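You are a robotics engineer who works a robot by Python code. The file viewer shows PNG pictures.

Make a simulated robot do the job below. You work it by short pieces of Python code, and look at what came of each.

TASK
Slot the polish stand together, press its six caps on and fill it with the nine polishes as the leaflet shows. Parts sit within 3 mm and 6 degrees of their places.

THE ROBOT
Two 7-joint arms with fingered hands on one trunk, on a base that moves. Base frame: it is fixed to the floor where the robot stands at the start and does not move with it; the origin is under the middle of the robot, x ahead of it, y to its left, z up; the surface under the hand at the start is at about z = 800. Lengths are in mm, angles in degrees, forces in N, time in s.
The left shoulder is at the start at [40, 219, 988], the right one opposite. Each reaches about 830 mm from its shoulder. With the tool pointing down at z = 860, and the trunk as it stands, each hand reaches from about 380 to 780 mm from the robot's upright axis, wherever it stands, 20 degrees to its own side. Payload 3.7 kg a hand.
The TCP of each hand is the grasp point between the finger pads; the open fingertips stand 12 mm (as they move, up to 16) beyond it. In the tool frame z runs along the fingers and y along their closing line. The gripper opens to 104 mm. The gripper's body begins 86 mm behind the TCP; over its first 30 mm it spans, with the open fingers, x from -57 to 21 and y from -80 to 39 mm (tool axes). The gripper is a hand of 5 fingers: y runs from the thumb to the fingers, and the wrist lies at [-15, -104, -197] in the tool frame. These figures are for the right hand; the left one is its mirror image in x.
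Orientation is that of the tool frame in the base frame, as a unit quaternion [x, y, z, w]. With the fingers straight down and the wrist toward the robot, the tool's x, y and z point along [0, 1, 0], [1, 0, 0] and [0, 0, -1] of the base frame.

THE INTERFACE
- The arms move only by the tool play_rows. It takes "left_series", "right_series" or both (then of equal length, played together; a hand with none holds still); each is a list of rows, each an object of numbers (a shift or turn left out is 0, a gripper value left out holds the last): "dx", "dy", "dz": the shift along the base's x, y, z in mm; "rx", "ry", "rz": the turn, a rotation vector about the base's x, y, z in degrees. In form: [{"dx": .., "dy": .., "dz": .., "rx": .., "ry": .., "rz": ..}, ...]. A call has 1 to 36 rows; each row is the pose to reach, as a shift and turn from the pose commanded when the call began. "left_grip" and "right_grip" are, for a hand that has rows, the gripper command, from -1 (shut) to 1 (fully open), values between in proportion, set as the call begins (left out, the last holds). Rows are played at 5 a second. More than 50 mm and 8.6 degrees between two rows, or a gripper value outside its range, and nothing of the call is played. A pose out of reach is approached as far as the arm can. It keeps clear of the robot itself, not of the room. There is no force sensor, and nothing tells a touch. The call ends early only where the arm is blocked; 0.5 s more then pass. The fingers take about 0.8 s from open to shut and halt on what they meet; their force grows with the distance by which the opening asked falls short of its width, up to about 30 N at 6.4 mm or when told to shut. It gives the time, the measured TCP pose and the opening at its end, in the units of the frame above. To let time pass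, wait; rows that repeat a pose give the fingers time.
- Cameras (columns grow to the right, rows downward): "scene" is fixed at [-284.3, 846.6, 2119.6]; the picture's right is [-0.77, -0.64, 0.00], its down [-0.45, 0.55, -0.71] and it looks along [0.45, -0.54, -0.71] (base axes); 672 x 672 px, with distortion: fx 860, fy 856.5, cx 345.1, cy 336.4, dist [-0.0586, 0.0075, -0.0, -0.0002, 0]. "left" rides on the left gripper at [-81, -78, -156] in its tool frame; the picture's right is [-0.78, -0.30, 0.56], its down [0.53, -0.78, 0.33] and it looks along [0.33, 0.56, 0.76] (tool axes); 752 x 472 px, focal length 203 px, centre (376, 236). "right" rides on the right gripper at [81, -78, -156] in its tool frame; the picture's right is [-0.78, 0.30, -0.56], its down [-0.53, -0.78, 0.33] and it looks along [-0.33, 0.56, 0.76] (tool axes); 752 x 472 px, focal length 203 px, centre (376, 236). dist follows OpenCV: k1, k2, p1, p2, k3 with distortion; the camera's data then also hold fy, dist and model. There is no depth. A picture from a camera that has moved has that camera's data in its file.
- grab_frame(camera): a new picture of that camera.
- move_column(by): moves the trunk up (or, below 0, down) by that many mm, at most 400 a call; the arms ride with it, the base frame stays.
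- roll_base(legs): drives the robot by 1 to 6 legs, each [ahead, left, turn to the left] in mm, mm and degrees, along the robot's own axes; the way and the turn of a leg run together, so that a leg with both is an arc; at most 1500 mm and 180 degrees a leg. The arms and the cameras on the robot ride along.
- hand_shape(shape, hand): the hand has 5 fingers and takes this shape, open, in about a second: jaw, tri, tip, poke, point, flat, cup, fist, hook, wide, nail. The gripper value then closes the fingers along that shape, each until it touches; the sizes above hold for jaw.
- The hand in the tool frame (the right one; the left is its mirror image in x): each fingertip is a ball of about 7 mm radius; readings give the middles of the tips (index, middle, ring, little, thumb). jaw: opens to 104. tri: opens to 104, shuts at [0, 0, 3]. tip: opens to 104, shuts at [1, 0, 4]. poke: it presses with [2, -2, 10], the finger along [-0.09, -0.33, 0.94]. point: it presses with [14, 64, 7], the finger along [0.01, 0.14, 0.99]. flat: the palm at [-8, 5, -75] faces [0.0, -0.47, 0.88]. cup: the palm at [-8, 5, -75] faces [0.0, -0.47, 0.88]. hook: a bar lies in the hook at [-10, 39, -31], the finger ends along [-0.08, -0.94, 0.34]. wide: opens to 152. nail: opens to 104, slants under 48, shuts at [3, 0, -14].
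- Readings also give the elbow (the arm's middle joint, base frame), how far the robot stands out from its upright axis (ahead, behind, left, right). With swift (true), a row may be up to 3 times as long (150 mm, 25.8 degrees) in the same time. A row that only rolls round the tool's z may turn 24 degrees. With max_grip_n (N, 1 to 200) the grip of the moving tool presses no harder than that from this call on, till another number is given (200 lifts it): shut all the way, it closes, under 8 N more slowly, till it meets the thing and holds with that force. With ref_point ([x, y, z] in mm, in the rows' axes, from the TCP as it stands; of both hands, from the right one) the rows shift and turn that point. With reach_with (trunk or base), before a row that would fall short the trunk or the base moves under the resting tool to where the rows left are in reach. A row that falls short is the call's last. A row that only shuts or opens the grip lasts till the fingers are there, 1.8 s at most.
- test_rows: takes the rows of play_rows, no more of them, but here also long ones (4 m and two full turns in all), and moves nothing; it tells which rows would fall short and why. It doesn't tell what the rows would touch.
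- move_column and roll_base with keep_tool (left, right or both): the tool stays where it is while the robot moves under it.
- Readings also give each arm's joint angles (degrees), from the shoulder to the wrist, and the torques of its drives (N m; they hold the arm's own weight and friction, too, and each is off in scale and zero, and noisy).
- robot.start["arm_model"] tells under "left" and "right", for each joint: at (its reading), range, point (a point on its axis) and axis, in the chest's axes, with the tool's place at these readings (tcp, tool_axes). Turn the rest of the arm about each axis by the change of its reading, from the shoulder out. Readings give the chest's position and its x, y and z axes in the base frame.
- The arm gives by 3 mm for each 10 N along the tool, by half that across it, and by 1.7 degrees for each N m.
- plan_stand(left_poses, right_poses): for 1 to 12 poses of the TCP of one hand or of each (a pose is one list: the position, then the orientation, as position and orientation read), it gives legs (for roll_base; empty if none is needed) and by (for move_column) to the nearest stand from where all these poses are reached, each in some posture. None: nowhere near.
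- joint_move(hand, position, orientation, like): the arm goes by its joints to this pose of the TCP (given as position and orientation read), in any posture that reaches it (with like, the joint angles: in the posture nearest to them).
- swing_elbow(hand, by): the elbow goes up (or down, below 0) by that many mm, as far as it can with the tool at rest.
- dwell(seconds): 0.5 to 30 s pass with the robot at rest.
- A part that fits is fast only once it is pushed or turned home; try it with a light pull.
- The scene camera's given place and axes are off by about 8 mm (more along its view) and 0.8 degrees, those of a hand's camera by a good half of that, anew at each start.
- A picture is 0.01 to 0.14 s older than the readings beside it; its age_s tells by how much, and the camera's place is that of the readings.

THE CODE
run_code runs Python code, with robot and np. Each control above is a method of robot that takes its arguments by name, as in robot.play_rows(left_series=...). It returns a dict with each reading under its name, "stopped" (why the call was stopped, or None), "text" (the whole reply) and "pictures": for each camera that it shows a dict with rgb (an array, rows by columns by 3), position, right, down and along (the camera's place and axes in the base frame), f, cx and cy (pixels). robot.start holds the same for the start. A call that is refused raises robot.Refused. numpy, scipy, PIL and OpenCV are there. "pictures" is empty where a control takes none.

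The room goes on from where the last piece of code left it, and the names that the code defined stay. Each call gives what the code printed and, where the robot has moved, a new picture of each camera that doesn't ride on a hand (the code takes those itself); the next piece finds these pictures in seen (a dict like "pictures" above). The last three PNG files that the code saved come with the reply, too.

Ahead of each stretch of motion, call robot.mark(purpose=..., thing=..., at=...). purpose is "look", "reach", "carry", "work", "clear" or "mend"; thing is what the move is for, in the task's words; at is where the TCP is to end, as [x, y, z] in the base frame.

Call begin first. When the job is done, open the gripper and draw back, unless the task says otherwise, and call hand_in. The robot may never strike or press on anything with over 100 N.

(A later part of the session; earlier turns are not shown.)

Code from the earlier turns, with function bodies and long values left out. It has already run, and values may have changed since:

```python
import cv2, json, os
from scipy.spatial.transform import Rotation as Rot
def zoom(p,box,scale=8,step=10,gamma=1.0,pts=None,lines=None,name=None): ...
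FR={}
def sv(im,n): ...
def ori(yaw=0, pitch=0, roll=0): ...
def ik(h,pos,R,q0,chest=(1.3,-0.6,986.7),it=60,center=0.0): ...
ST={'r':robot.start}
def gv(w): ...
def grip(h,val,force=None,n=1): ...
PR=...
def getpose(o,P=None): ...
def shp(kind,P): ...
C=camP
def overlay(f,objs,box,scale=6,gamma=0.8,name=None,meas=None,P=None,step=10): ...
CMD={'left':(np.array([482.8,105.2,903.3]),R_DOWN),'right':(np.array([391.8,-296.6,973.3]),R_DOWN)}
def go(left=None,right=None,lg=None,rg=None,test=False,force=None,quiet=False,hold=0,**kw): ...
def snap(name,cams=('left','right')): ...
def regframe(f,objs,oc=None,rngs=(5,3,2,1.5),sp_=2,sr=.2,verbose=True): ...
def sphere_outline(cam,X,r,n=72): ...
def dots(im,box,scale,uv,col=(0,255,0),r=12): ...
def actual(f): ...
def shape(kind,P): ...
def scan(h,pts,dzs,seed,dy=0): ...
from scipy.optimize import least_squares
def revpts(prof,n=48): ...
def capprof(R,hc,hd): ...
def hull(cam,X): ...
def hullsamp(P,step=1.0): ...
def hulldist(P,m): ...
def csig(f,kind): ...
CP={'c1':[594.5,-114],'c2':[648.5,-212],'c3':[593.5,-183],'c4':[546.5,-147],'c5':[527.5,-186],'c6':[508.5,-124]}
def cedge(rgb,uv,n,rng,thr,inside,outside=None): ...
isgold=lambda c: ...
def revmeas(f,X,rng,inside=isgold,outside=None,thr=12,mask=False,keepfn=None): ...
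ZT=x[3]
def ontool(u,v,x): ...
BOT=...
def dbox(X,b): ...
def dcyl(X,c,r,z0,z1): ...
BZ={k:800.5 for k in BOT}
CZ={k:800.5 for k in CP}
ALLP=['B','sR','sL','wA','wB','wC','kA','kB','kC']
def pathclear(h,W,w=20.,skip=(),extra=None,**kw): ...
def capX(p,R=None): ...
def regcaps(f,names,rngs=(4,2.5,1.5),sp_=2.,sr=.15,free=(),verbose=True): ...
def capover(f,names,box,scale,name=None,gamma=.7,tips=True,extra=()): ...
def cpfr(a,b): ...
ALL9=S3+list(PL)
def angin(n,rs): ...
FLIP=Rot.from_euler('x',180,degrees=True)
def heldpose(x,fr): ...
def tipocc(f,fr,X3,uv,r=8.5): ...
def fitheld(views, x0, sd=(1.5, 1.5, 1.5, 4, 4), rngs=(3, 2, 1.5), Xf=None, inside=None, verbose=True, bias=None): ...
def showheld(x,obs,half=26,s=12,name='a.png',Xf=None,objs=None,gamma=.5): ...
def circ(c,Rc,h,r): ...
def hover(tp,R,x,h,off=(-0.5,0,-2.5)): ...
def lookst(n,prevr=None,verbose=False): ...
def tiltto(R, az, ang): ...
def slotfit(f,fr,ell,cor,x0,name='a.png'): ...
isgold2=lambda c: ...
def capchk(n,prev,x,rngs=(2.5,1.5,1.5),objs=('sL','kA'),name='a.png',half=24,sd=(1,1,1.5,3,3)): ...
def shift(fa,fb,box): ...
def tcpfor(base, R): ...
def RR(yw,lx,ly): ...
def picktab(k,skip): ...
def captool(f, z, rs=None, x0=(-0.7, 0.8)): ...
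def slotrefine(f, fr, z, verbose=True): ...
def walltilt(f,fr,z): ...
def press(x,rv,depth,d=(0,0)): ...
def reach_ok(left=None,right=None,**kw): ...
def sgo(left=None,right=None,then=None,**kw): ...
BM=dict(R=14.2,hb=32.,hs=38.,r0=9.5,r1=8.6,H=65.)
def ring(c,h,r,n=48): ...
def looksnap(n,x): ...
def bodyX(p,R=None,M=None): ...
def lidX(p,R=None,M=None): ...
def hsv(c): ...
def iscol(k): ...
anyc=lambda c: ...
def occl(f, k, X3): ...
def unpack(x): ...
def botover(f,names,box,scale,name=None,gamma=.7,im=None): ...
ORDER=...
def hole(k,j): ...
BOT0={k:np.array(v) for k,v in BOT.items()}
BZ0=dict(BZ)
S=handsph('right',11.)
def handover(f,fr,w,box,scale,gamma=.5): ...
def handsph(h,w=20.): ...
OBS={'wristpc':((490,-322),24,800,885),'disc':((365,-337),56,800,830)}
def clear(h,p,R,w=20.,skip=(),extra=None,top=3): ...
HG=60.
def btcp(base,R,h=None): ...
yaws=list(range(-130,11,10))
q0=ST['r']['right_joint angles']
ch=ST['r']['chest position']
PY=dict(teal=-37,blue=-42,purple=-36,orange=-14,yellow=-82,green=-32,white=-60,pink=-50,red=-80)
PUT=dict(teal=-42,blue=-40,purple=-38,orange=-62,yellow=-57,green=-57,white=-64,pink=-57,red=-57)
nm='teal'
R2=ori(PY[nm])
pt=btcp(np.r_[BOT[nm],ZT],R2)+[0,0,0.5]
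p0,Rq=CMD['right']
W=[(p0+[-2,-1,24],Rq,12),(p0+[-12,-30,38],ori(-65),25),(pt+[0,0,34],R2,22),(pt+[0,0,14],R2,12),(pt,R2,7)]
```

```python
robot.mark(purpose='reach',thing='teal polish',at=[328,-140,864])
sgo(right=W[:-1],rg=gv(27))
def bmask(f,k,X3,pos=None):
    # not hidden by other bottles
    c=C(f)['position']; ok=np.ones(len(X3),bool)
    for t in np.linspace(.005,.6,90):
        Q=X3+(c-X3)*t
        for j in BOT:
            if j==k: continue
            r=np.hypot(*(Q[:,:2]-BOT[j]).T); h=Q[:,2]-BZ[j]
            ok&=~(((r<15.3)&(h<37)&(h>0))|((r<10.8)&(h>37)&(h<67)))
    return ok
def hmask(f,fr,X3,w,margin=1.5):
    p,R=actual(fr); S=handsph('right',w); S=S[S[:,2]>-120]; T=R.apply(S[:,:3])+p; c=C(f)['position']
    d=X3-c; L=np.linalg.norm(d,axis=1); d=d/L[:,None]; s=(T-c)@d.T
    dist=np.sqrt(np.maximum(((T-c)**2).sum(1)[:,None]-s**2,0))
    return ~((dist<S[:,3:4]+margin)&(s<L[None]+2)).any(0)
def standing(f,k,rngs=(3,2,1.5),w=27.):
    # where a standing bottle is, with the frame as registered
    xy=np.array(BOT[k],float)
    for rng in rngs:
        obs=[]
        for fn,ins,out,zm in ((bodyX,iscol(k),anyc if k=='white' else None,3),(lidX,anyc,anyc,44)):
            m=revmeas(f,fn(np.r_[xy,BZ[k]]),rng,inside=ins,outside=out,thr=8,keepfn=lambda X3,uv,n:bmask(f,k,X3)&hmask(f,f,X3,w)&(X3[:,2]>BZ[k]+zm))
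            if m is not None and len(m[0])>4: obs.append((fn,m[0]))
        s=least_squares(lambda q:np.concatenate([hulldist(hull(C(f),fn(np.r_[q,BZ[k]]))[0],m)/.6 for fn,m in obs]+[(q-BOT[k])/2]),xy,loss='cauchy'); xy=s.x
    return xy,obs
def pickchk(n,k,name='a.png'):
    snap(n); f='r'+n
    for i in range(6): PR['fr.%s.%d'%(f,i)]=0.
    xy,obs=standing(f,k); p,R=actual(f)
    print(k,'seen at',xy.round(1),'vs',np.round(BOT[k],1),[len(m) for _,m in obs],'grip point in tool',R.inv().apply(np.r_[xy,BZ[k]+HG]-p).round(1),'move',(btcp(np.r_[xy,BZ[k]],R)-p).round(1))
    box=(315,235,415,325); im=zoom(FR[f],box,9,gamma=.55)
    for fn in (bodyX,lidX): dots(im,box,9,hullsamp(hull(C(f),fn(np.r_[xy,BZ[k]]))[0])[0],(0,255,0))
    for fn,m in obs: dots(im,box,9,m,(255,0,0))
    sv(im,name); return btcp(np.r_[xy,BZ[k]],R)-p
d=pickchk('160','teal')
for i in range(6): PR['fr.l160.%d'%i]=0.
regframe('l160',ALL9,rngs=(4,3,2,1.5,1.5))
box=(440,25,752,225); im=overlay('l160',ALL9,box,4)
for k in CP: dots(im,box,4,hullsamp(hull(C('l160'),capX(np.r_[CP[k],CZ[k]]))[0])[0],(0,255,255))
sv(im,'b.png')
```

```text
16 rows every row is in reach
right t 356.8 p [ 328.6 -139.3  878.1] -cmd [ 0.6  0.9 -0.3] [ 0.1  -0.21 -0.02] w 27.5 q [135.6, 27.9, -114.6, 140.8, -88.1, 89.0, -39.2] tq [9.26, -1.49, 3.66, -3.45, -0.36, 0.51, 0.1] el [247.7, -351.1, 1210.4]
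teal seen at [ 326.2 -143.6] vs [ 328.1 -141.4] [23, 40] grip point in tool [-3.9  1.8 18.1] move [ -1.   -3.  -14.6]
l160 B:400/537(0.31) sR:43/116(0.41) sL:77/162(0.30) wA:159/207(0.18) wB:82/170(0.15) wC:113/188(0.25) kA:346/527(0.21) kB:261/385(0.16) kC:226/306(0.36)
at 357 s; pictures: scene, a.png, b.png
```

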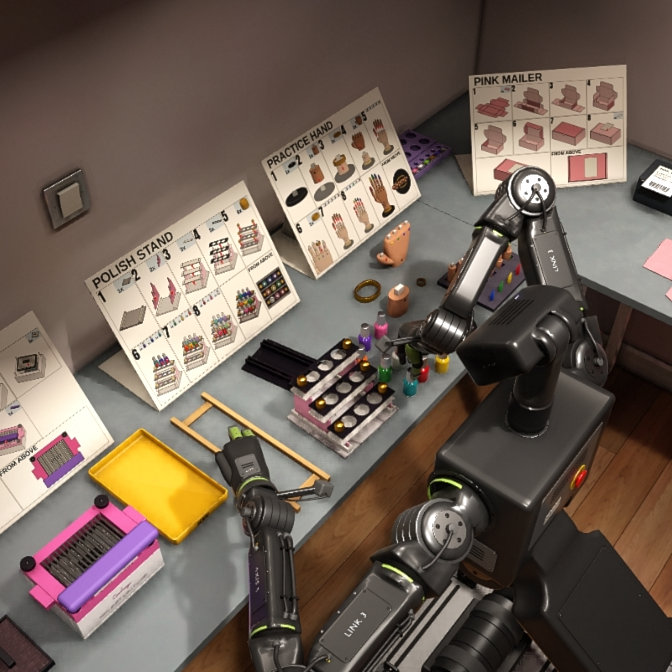

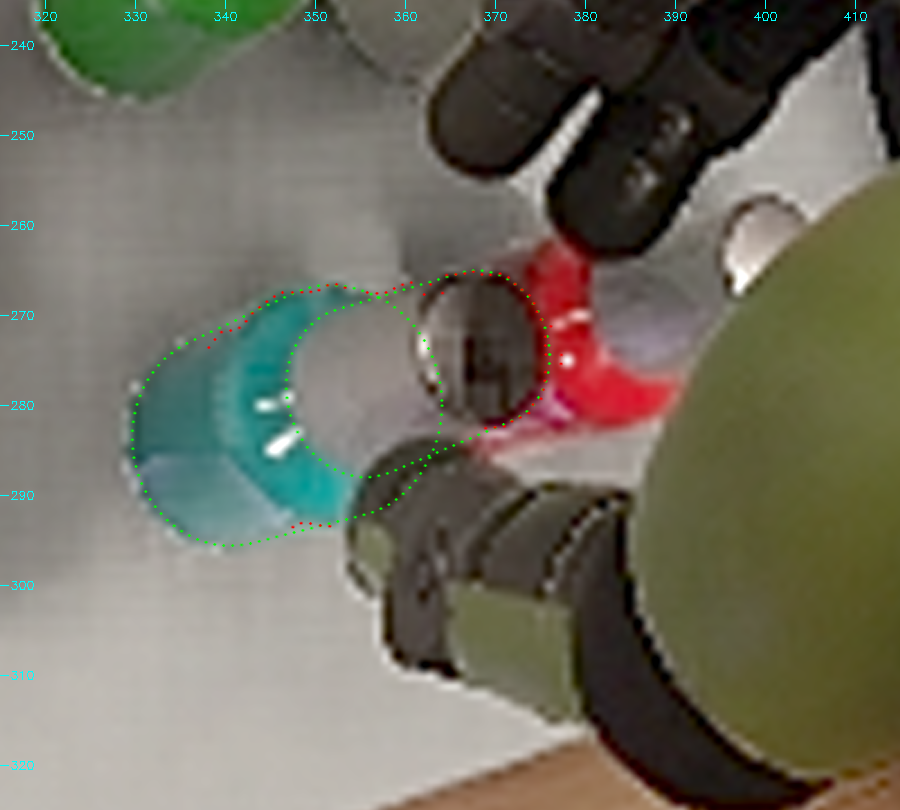

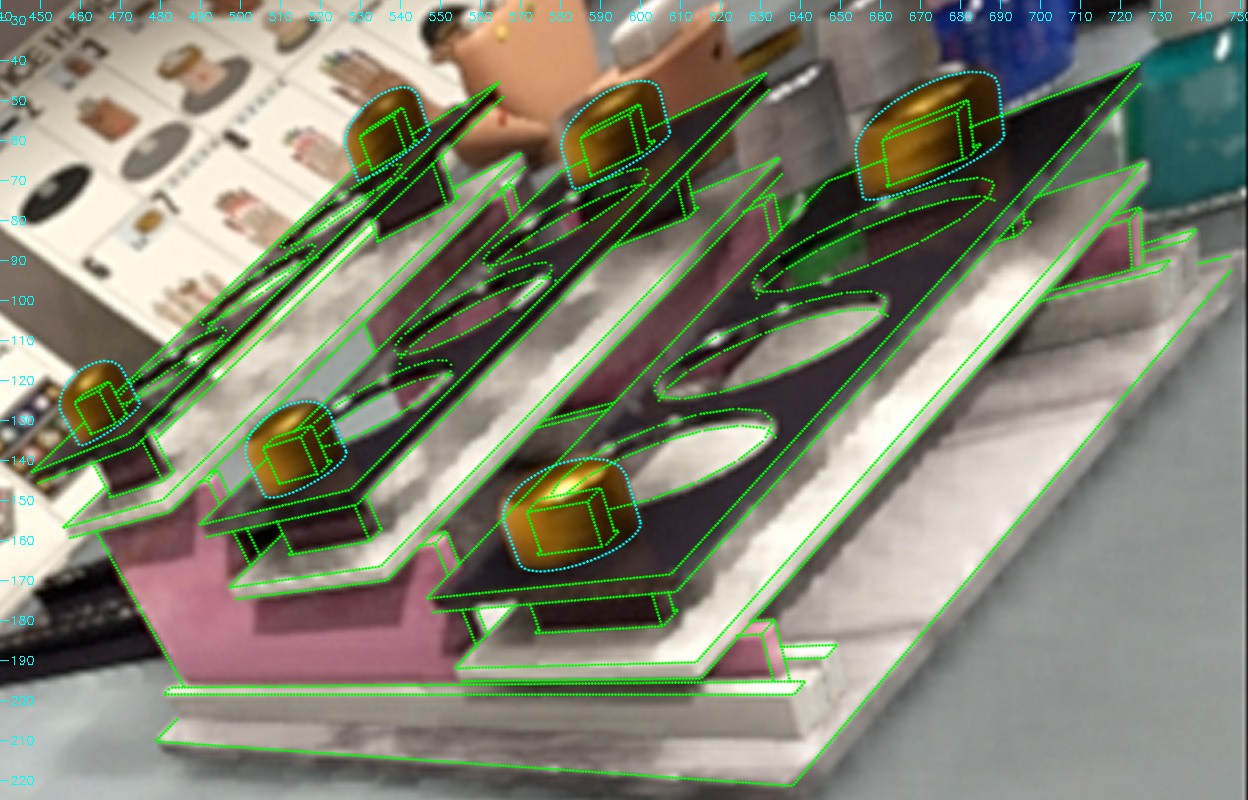

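```python
p0,Rq=CMD['right']
go(right=[(p0+[-0.7,-2.2,-5],Rq,5),(p0+[-0.8,-2.5,-14.3],Rq,5)],acc=3)
d=pickchk('161','teal')
if np.hypot(d[0],d[1])<1.8 and abs(d[2])<2.5:
    grip('right',-1,force=10,n=4)
    snap('162',('right',)); sv(zoom(FR['r162'],(315,235,415,325),9,gamma=.55),'b.png')
```

```text
right t 357.9 p [ 326.3 -143.3  862.9] -cmd [-0.9 -0.6 -1.2] [ 0.05 -0.1  -0.13] w 27.5 q [134.6, 27.3, -116.9, 142.1, -90.7, 87.6, -36.9] tq [9.14, -1.91, 3.56, -2.58, -0.48, 0.58, 0.16] el [252.7, -348.8, 1205.3]
teal seen at [ 327.  -143.2] vs [ 328.1 -141.4] [17, 48] grip point in tool [0.9 0.2 2.6] move [0.6 1.8 0.9]
at 358 s; pictures: scene, a.png
```

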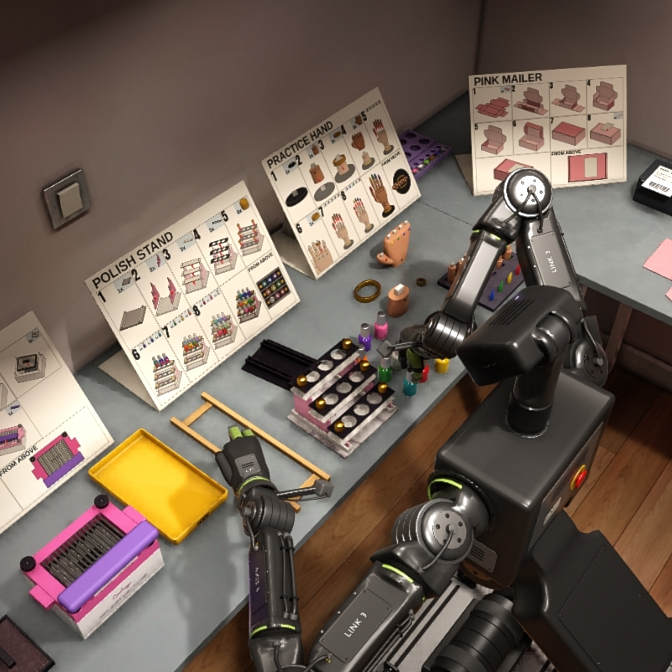

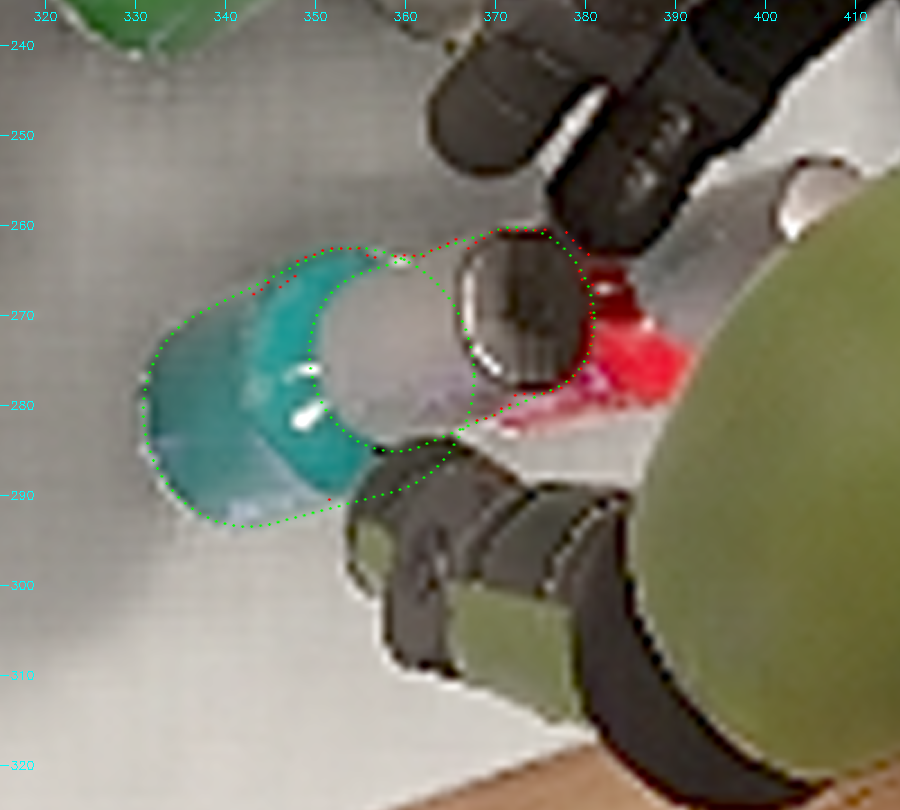

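```python
grip('right',-1,force=10,n=4)
snap('162',('right',))
robot.mark(purpose='carry',thing='teal polish',at=[442,25,959])
p0,Rq=CMD['right']
go(right=[(p0+[0,0,8],Rq,5),(p0+[0,0,30],Rq,12)],acc=4)
snap('163',('right',)); print([ST['r']['right_fingertips'][i] for i in(0,1,4)])
def heldfit(views,k,x0,sd=(1.5,1.5,1.5,2.5,2.5),rngs=(3,2,1.5),w=11.,verbose=True,minz=None):
    # x: grip point (HG above the base) in the tool frame, and tilt; views: (frame, right-hand frame)
    x=np.array(x0,float); x0=x.copy(); sd=np.array(sd,float)
    for rng in rngs:
        obs=[]
        for f,fr in views:
            b,Rb=botpose(x,fr)
            for fn,ins,out in ((bodyX,iscol(k),anyc if k=='white' else None),(lidX,anyc,anyc)):
                def keep(X3,uv,n):
                    h=(X3-b)@Rb.apply([0,0,1]); ok=bmask(f,k,X3)&hmask(f,fr,X3,w)
                    if fn is lidX: ok&=h>44
                    else:
                        # the top of the body is cut by the lid
                        ok&=(hulldist(hull(C(f),lidX(b,Rb))[0],uv)>1.5)
                        if minz is not None: ok&=X3[:,2]>minz
                    return ok
                m=revmeas(f,fn(b,Rb),rng,inside=ins,outside=out,thr=8,keepfn=keep)
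                if m is not None and len(m[0])>4: obs.append((f,fr,fn,m[0]))
        def res(x): return np.concatenate([hulldist(hull(C(f),fn(*botpose(x,fr)))[0],m)/.6 for f,fr,fn,m in obs]+[(x-x0)/sd])
        s=least_squares(res,x,loss='soft_l1',f_scale=1.); x=s.x
    if verbose: print([(f,fn.__name__,len(m)) for f,fr,fn,m in obs],'res',(np.median(np.abs(s.fun))*.6).round(2),'x',x.round(2))
    return x,obs
def botpose(x,fr):
    p,R=actual(fr); Rb=R*Rot.from_rotvec(np.radians([x[3],x[4],0]))*FLIP
    return p+R.apply(x[:3])-Rb.apply([0,0,HG]),Rb
def showbot(x,obs,views,objs=None,name='a.png',size=660):
    ims=[]
    for f,fr in views:
        b,Rb=botpose(x,fr); P=np.vstack([hullsamp(hull(C(f),fn(b,Rb))[0])[0] for fn in (bodyX,lidX)]); P1=hullsamp(hull(C(f),bodyX(b,Rb))[0])[0]
        c=((P.min(0)+P.max(0))/2*.4+P1.mean(0)*.6).round(); hf=max(np.ptp(P,axis=0).max()*.72,36); box=(c[0]-hf,c[1]-hf,c[0]+hf,c[1]+hf); s=size/2/hf
        im=overlay(f,objs,box,s,.55) if objs else zoom(FR[f],box,s,gamma=.55); dots(im,box,s,P,(0,255,255))
        for o_ in obs:
            if o_[0]==f: dots(im,box,s,o_[3],(255,0,0))
        ims.append(cv2.resize(im,(size,size)))
    sv(np.hstack(ims),name)
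for n in ('162','163'):
    for i in range(6): PR['fr.r%s.%d'%(n,i)]=0.
xb,obs=heldfit([('r163','r163')],'teal',[0.4,0.7,3.2,0,0],sd=(1.5,1.5,.7,2,2))
showbot(xb,obs,[('r163','r163'),('r162','r162')])
```

```text
right t 359.8 p [ 326.3 -143.2  863.3] -cmd [-0.9 -0.5 -0.8] [-0.   -0.26 -0.13] w 8.4 q [134.7, 27.3, -116.9, 142.1, -90.6, 87.6, -36.9] tq [8.74, -1.41, 3.47, -2.61, -0.29, 0.63, 0.08] el [252.7, -348.8, 1205.3]
  tips [[8.7, 9.8, 4.7], [-9.1, 10.2, 4.2], [-25.4, -6.9, -61.9], [-35.8, -8.8, -68.0], [-0.4, -14.7, 2.8]]
right t 361.4 p [ 325.5 -140.7  894. ] -cmd [-1.7  2.  -0.1] [-0.1  -0.31  0.08] w 8.4 q [138.2, 29.3, -113.3, 140.2, -85.2, 89.5, -41.9] tq [9.38, -1.13, 3.99, -3.43, -0.4, 0.69, 0.04] el [237.4, -358.8, 1212.3]
[[8.7, 9.8, 4.7], [-9.1, 10.2, 4.2], [-0.4, -14.7, 2.8]]
[('r163', 'bodyX', 44), ('r163', 'lidX', 26)] res 0.23 x [-0.05  0.43  3.38  0.75 -1.98]
at 361 s; pictures: scene, a.png
```

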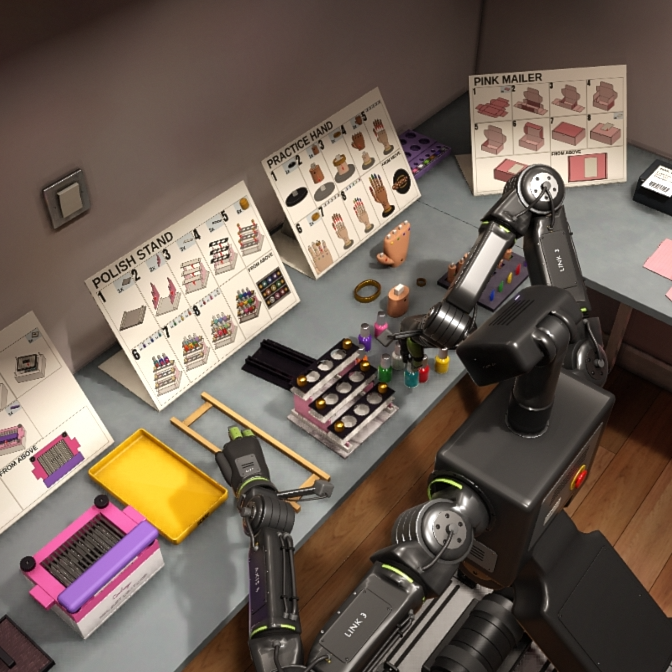

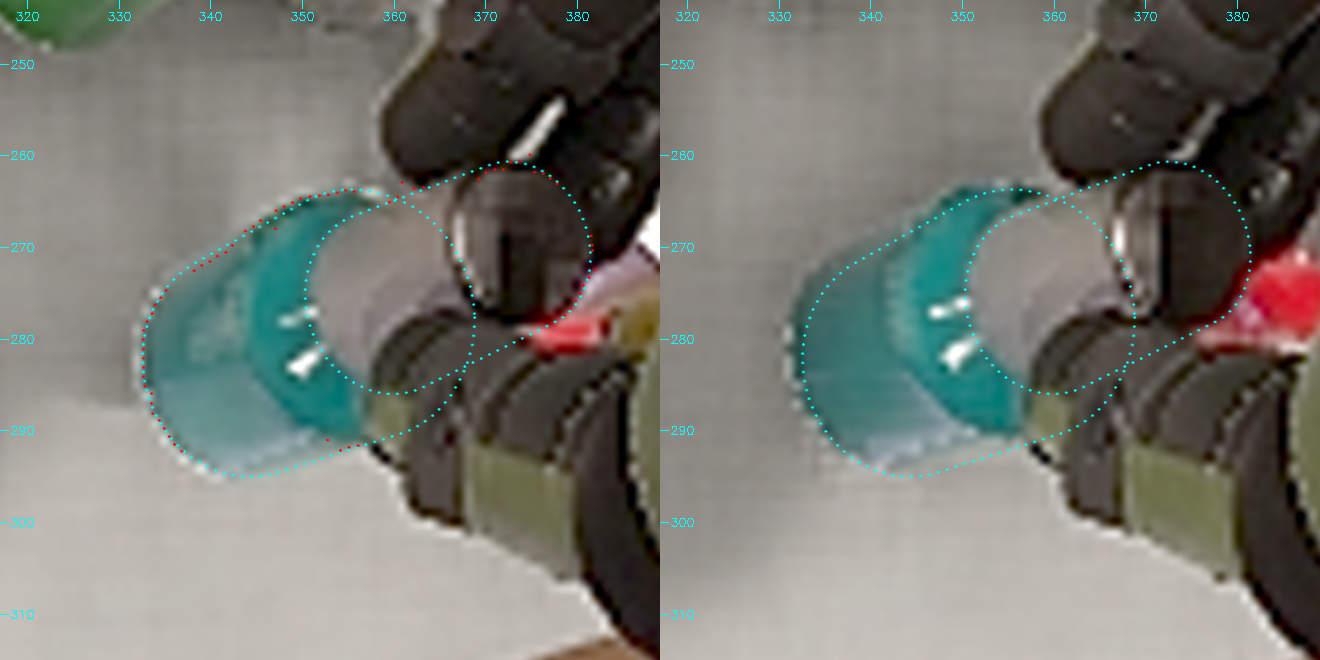

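```python
def bodyH(h0): return lambda p,R=None:(lambda B0:(B0 if R is None else R.apply(B0))+p)(revpts([(BM['R']-.3,h0),(BM['R'],h0+.6),(BM['R'],BM['hb']),(BM['R']-.8,BM['hb']+2),(BM['R']-3,BM['hb']+3.8)]))
for f,k in (('r130','orange'),('r131','orange'),('r130','purple'),('r130','blue'),('r108','purple'),('r143','blue'),('l160','teal'),('l148','teal')):
    b=np.r_[BOT[k],ZT]; m=revmeas(f,bodyH(2.)(b),3,inside=iscol(k),thr=8,keepfn=lambda X3,uv,n:bmask(f,k,X3)&(X3[:,2]<ZT+3))
    if m is not None and len(m[0])>5: print(f,k,len(m[0]),least_squares(lambda h:hulldist(hull(C(f),bodyH(h[0])(b))[0],m[0]),[2.],loss='cauchy',f_scale=.4).x.round(2))
botS=np.array([[0,0,z,r] for z,r in ((15,10),(32,14),(42,14),(52,14))]+[[10*np.cos(a),10*np.sin(a),59.5,4] for a in np.radians(range(0,360,45))],float)
def carry_plan(nm,k,j,x,h=4.,off=(-0.8,0,-1.)):
    R=ori(PUT[nm])*Rot.from_rotvec(np.radians([x[3],x[4],0])*.0).inv()
    base=R.apply(x[:3])+(R*Rot.from_rotvec(np.radians([x[3],x[4],0]))).apply([0,0,HG])
    return hole(k,j)+[0,0,h]-base-np.array(off),R
ph,R1=carry_plan('teal','kC',1,np.array([0,0.4,3.4,.7,-1.]),h=5); print(ph)
BOT.pop('teal'); p0,Rq=CMD['right']
W=[(p0+[5,5,75],Rq,35),(np.array([385,-70,1008.]),Rq,45),(ph+[-6,-10,24],R1,35),(ph+[0,0,10],R1,16),(ph,R1,9)]
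pathclear('right',W,w=10,extra=botS); reach_ok(right=W+[(ph+[0,0,-26],R1,12)])
```

```text
r130 orange 48 [-0.59]
r131 orange 58 [1.28]
r130 purple 23 [2.03]
r130 blue 32 [2.89]
r108 purple 24 [2.03]
r143 blue 22 [2.62]
[443.70266157  25.05073502 984.68638412]
21red 27red 48kB 35s5 36kC 31kC 27kC 27kC 13s2 3s2 2s2
14 rows every row is in reach
at 361 s; pictures: scene
```

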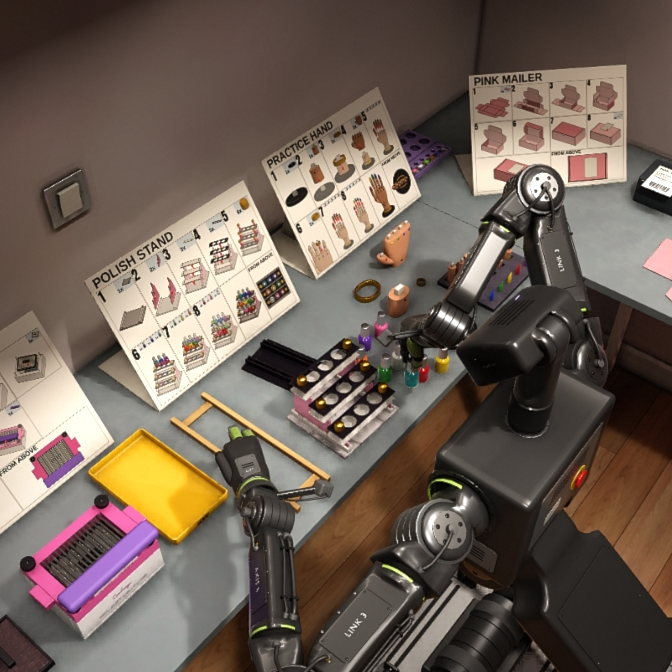

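```python
bodyX0=bodyX
_bc=bodyH(2.0)
def bodyX(p,R=None,M=None): return _bc(p,R)
ph=ph+[0,-1.0,1.0]
W=[(p0+[5,5,75],Rq,35),(np.array([385,-70,1008.]),Rq,45),(ph+[-6,-10,24],R1,35),(ph+[0,0,10],R1,16),(ph,R1,9)]
sgo(right=W)
def regall(f,rngs):
    return regframe(f,ALL9,rngs=rngs,verbose=False)
def putchk(n,prev,nm,k,j,x,sd=(1.2,1.2,1.5,2,2),minz=None,name='a.png'):
    lookst(n,prev)
    V=[('r'+n,'r'+n),('l'+n,'r'+n)]
    x2,obs=heldfit(V,nm,x,sd=sd,minz=minz); showbot(x2,obs,V,objs=[k],name=name)
    for xx in (x,x2):
        b,Rb=botpose(xx,'r'+n); print('base - hole',(b-hole(k,j)).round(2),'axis',Rb.apply([0,0,1]).round(3))
    return x2
xb=np.array([0,0.4,3.4,.7,-1.])
x2=putchk('164',None,'teal','kC',1,xb)
```

```text
11 rows every row is in reach
right t 364.0 p [443.9  24.6 986. ] -cmd [0.2 0.5 0.3] [-0.1  -0.05 -0.1 ] w 8.4 q [134.8, -0.7, -108.3, 87.1, -75.8, 96.6, -61.2] tq [12.1, 4.44, 4.04, -4.27, -0.68, 0.35, 0.1] el [266.1, -198.6, 1225.6]
fr r [-1.19, 0.96, -0.16, -0.19, -0.25, 0.12] l [0.9, -1.68, -0.58, 0.0, 0.15, 0.04] off [ 0.14  0.36 -0.94]
[('r164', 'bodyX', 42), ('r164', 'lidX', 31), ('l164', 'bodyX', 68), ('l164', 'lidX', 29)] res 0.28 x [ 1.67 -1.51  0.48  0.11 -2.86]
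base - hole [ 1.33 -0.82  6.06] axis [0.015 0.008 1.   ]
base - hole [ 0.17 -0.16  9.03] axis [0.028 0.039 0.999]
at 364 s; pictures: scene, a.png
```

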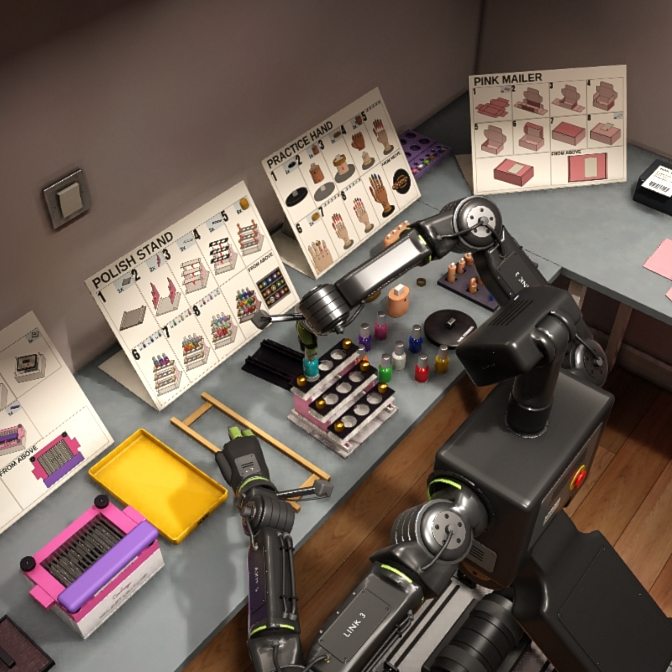

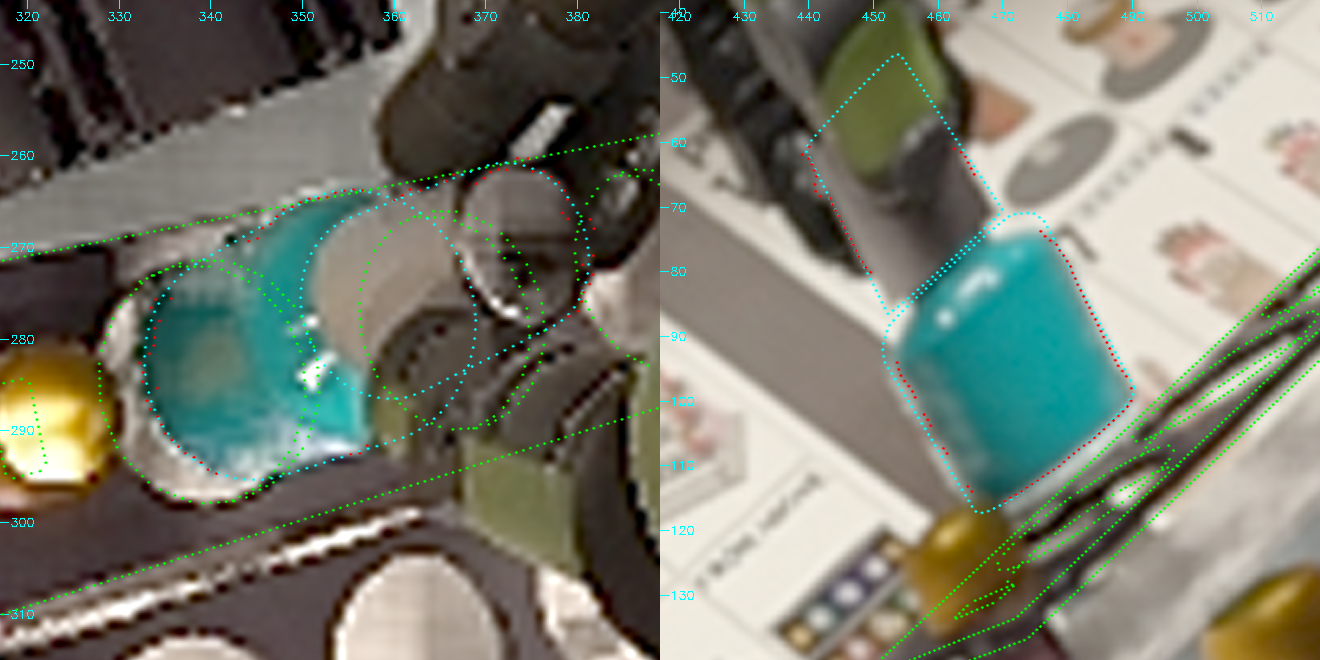

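```python
BC=dict(h0=3.8,R=13.5,hb=31.0)
def bodyX(p,R=None,M=None):
    M=M or BC; B0=revpts([(M['R']-.4,M['h0']),(M['R'],M['h0']+.8),(M['R'],M['hb']),(M['R']-.8,M['hb']+2),(M['R']-3,M['hb']+3.8)]); return (B0 if R is None else R.apply(B0))+p
V=[('r164','r164'),('l164','r164')]
x2,obs=heldfit(V,'teal',[0.5,0,2.5,0.3,-2],sd=(1.5,1.5,1.5,2.5,2.5))
showbot(x2,obs,V,objs=['kC'])
b,Rb=botpose(x2,'r164'); print('base - hole',(b-hole('kC',1)).round(2),'axis',Rb.apply([0,0,1]).round(3))
box=(440,55,505,130); im=zoom(FR['l164'],box,12,gamma=.9); dots(im,box,12,hullsamp(hull(C('l164'),bodyX0(b,Rb))[0])[0],(255,0,0)); sv(im,'b.png')
```

```text
[('r164', 'bodyX', 39), ('r164', 'lidX', 33), ('l164', 'bodyX', 85), ('l164', 'lidX', 30)] res 0.47 x [ 1.54 -1.15  1.95  0.78 -3.03]
base - hole [-0.28 -0.16  7.57] axis [0.039 0.033 0.999]
at 364 s; pictures: a.png, b.png
```

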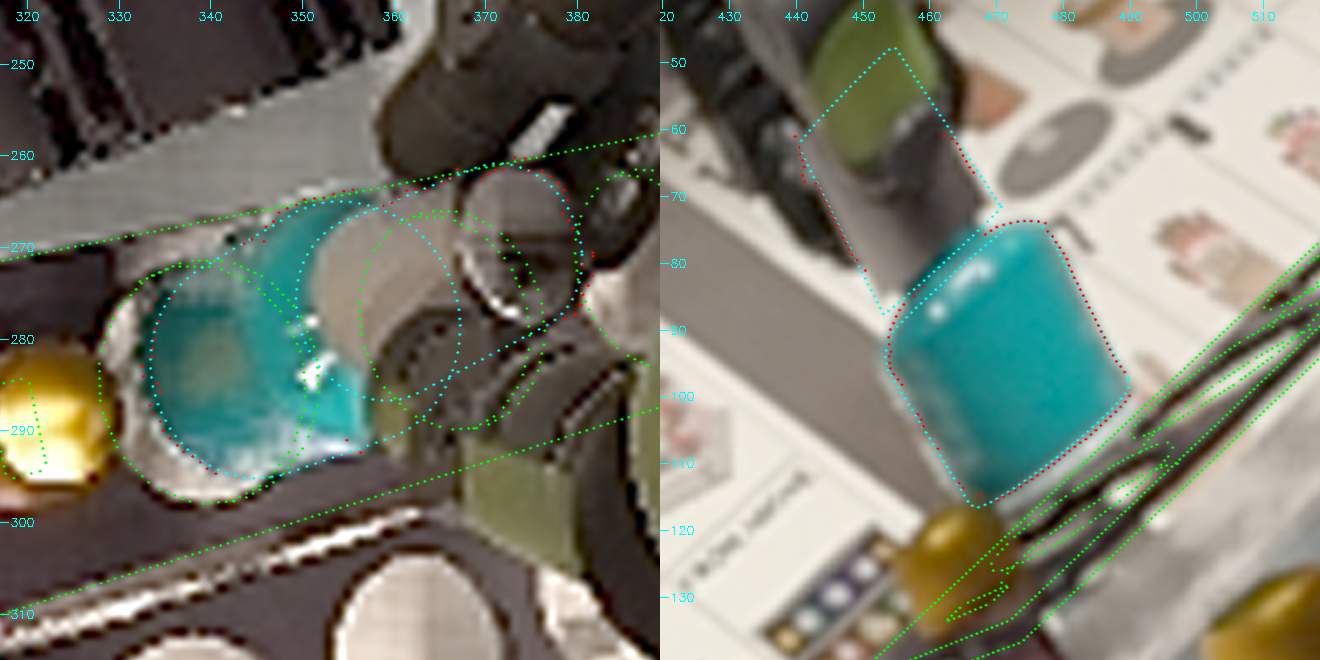

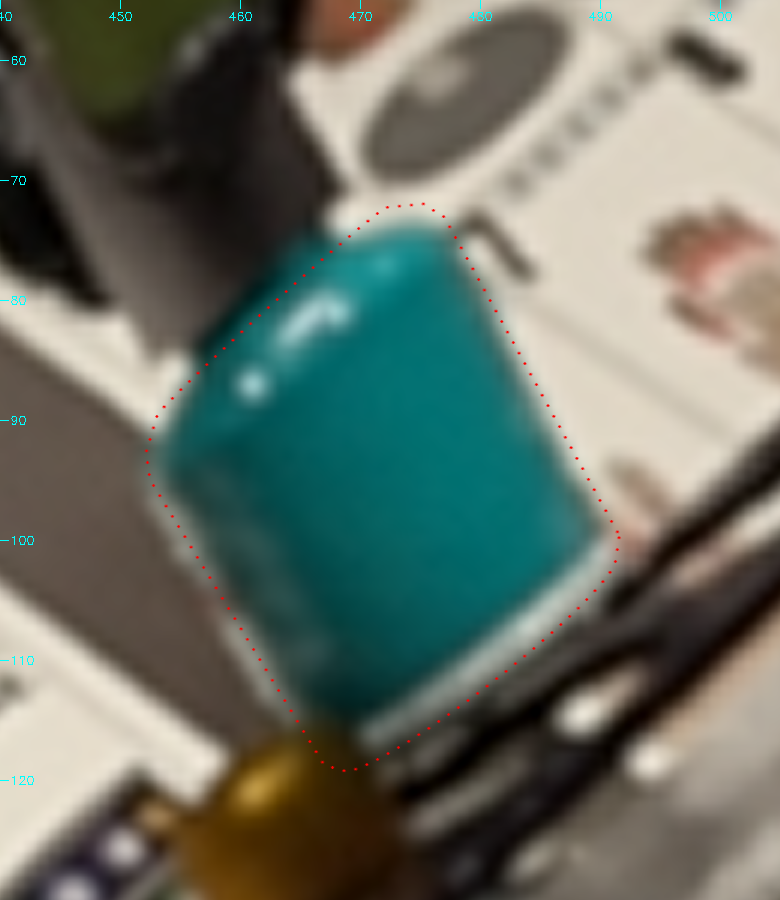

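```python
xb=x2.copy(); p0,Rq=CMD['right']
go(right=[(p0+[0.1,0.0,-6],Rq,4),(p0+[0.1,0.0,-13],Rq,3)],acc=3)
x2=putchk('165','164','teal','kC',1,xb,minz=917.)
```

```text
right t 365.5 p [445.1  24.1 973.4] -cmd [1.3 0.  0.7] [-0.1  -0.05 -0.1 ] w 9.9 q [134.0, -0.6, -108.8, 88.5, -76.4, 95.7, -59.7] tq [11.57, 3.35, 4.13, -4.4, -0.68, 0.36, 0.11] el [272.0, -198.4, 1221.6]
fr r [-0.97, 0.65, -0.62, -0.11, -0.34, 0.22] l [0.93, -1.51, -0.4, 0.0, 0.16, 0.03] off [-0.25 -0.46  0.29]
[('r165', 'bodyX', 18), ('r165', 'lidX', 27), ('l165', 'bodyX', 45), ('l165', 'lidX', 27)] res 0.29 x [ 1.36 -1.43  1.74 -0.41 -2.65]
base - hole [-0.51 -1.02 -4.2 ] axis [0.038 0.034 0.999]
base - hole [ 0.35 -1.51 -4.  ] axis [0.018 0.043 0.999]
at 366 s; pictures: scene, a.png
```

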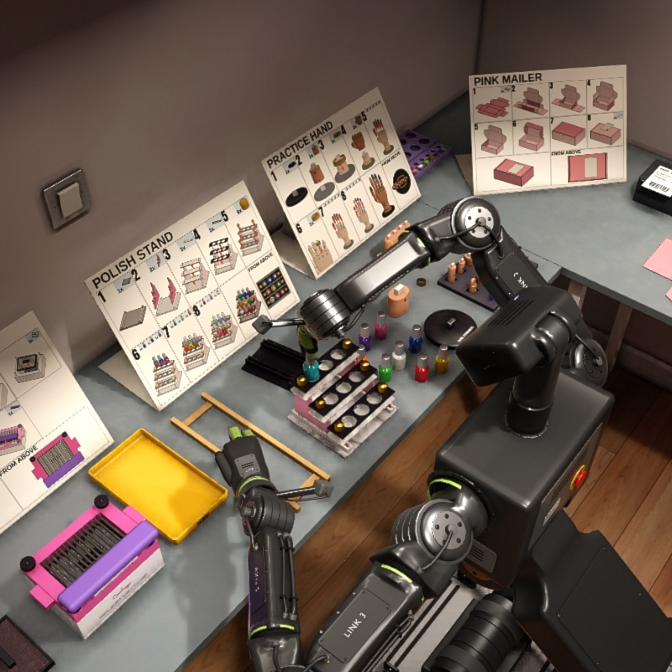

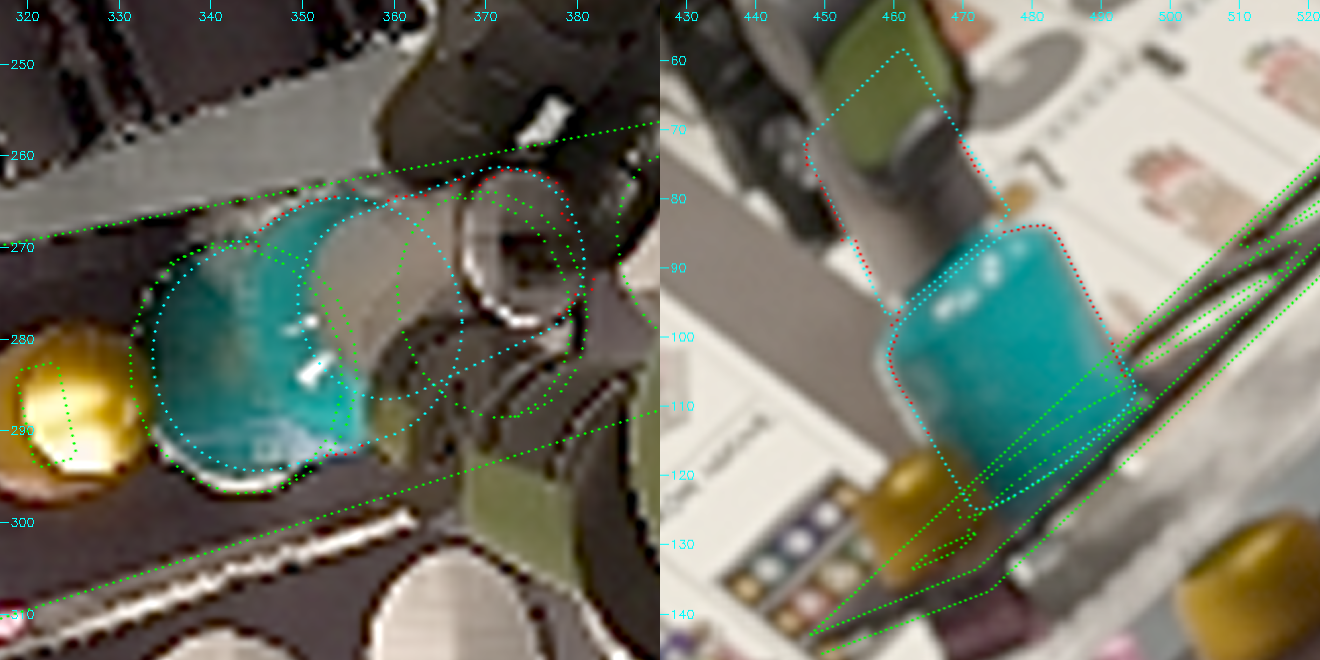

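```python
p0,Rq=CMD['right']
go(right=[(p0+[-0.4,0,-11],Rq,6),(p0+[-0.5,0,-17],Rq,2.5)],acc=3)
x2=putchk('166','165','teal','kC',1,xb,minz=917.)
```

```text
right t 367.3 p [442.8  24.4 960.4] -cmd [-0.5  0.3  4.7] [-0.01 -0.26 -0.1 ] w 8.8 q [132.8, -0.8, -109.5, 90.2, -77.5, 94.5, -57.6] tq [9.54, 2.66, 2.84, -3.2, 0.08, 0.1, 0.0] el [278.4, -193.2, 1216.5]
fr r [-1.73, 1.11, -2.01, -0.27, -0.25, 0.26] l [0.51, -0.59, -0.74, -0.09, 0.17, -0.01] off [-1.02 -0.11  1.93]
[('r166', 'bodyX', 13), ('r166', 'lidX', 32), ('l166', 'bodyX', 15), ('l166', 'lidX', 25)] res 0.45 x [ 1.12 -1.26  0.71 -1.79 -2.31]
base - hole [ -1.53  -0.69 -19.57] axis [0.034 0.034 0.999]
base - hole [  0.6   -2.16 -18.32] axis [-0.008  0.055  0.998]
at 367 s; pictures: scene, a.png
```

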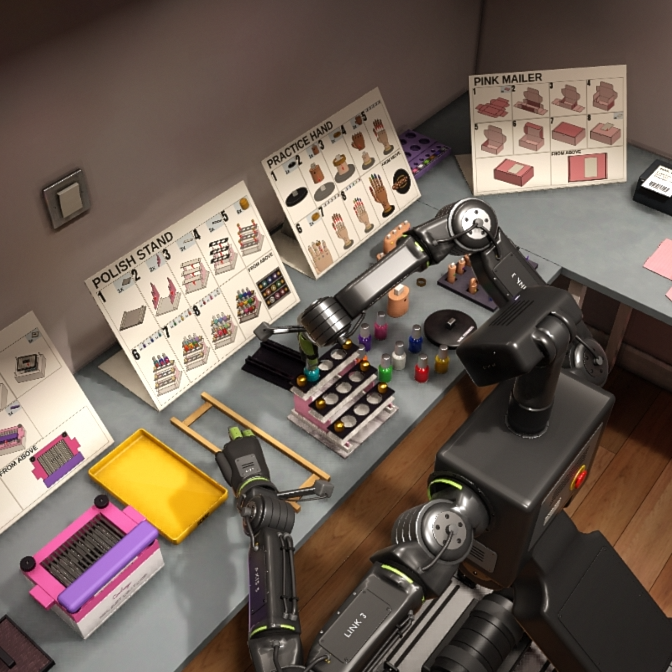

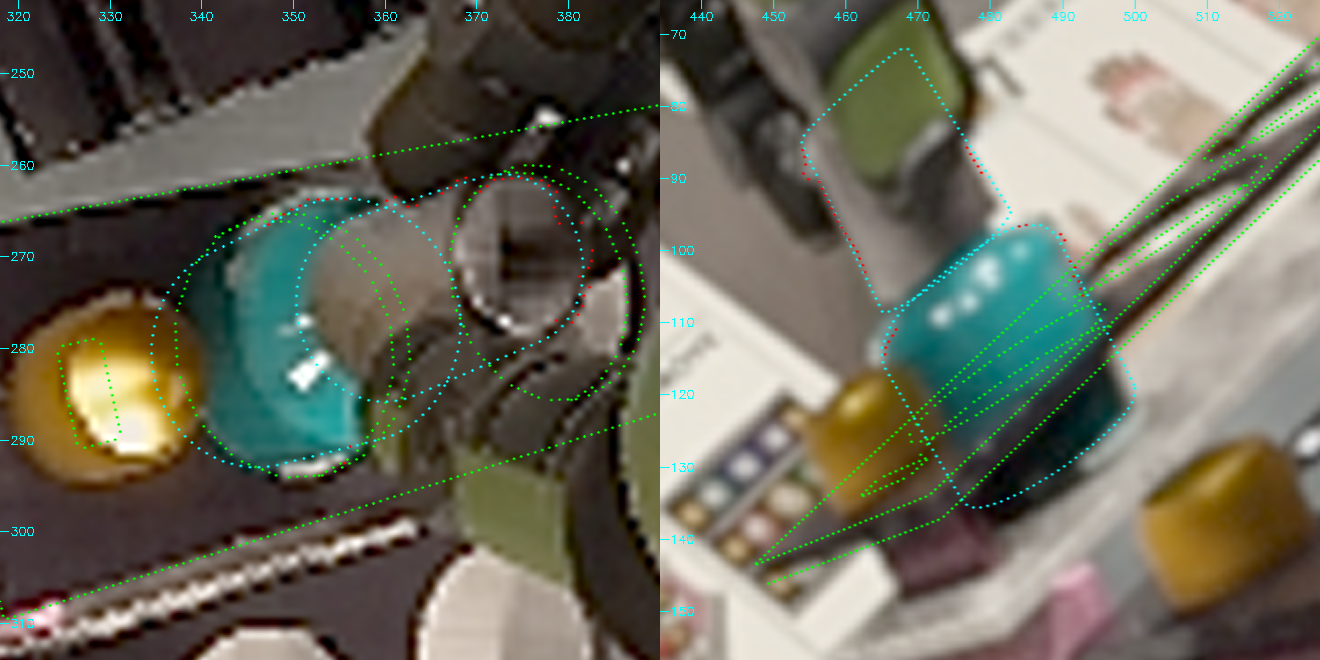

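```python
def release(nm,k,j,w=19.,up=1.5,side=(0,0)):
    p0,Rq=CMD['right']; robot.mark(purpose='clear',thing=nm+' polish',at=[float(v) for v in (p0+[0,0,28]).round()])
    go(right=[(p0+[side[0],side[1],up],Rq,2)],rg=gv(w),force=200,hold=1)
    hb=hole(k,j)-[0,0,19.9]; BOT[nm]=hb[:2]; BZ[nm]=hb[2]
def toward(nm,via,rise=24.,hov=13.,adj=(0,0,0),w=27.,dry=False):
    p0,Rq=CMD['right']; R2=ori(PY[nm]); pt=btcp(np.r_[BOT[nm],ZT],R2)+[0,0,0.7]+np.array(adj,float)
    W=[(p0+[0,0,rise],Rq,12)]+[(np.array(v,float),R,45) for v,R in via]+[(pt+[0,0,62],R2,40),(pt+[0,0,30],R2,22),(pt+[0,0,hov],R2,12)]
    pathclear('right',W+[(pt,R2,7)],w=w-2)
    if dry: return reach_ok(right=W+[(pt,R2,7)])
    robot.mark(purpose='reach',thing=nm+' polish',at=[float(v) for v in pt.round()])
    return W,[(pt,R2,7)]
release('teal','kC',1,w=21)
W,th=toward('blue',[((425,-70,995),ori(-42)),((392,-215,960),ori(-42))],adj=(-0.3,-1.0,0))
sgo(right=W,then=th,rg=gv(27))
d=pickchk('167','blue')
def standview(n,name='b.png',box=(440,20,752,225)):
    f='l'+n
    for i in range(6): PR['fr.%s.%d'%(f,i)]=0.
    regframe(f,ALL9,rngs=(4,3,2,1.5,1.5),verbose=False); im=zoom(FR[f],box,4,gamma=.8)
    for k in BOT:
        if BZ[k]>810:
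            for fn in (bodyX0,lidX): dots(im,box,4,hullsamp(hull(C(f),fn(np.r_[BOT[k],BZ[k]]))[0])[0],(0,255,0))
    sv(im,name)
standview('167')
```

```text
right t 368.2 p [442.7  24.6 955.3] -cmd [-0.6  0.5 -1.9] [-0.21 -0.09 -0.1 ] w 20.4 q [132.6, -1.0, -109.6, 90.2, -77.4, 94.4, -57.5] tq [12.41, 3.71, 3.99, -4.17, -0.54, 0.45, 0.02] el [277.5, -194.8, 1215.5]
3tea 9tea 13tea 33tea 51s4 52s4 71kC 87whi 69blu 49blu 29blu 16blu 7blu 4blu 4blu
15 rows every row is in reach
right t 372.0 p [ 387.7 -248.2  876.3] -cmd [-1.3 -0.9 -1.3] [-0.21 -0.09 -0.1 ] w 26.5 q [136.2, 50.3, -126.0, 135.2, -101.4, 90.0, -60.3] tq [8.73, -5.0, 4.82, -3.35, -0.66, 0.37, 0.1] el [197.6, -450.6, 1154.1]
blue seen at [ 389.4 -246.6] vs [ 389.3 -247.5] [48, 27] grip point in tool [ 2.4  0.4 16.3] move [  2.    2.8 -12.8]
at 372 s; pictures: scene, a.png, b.png
```

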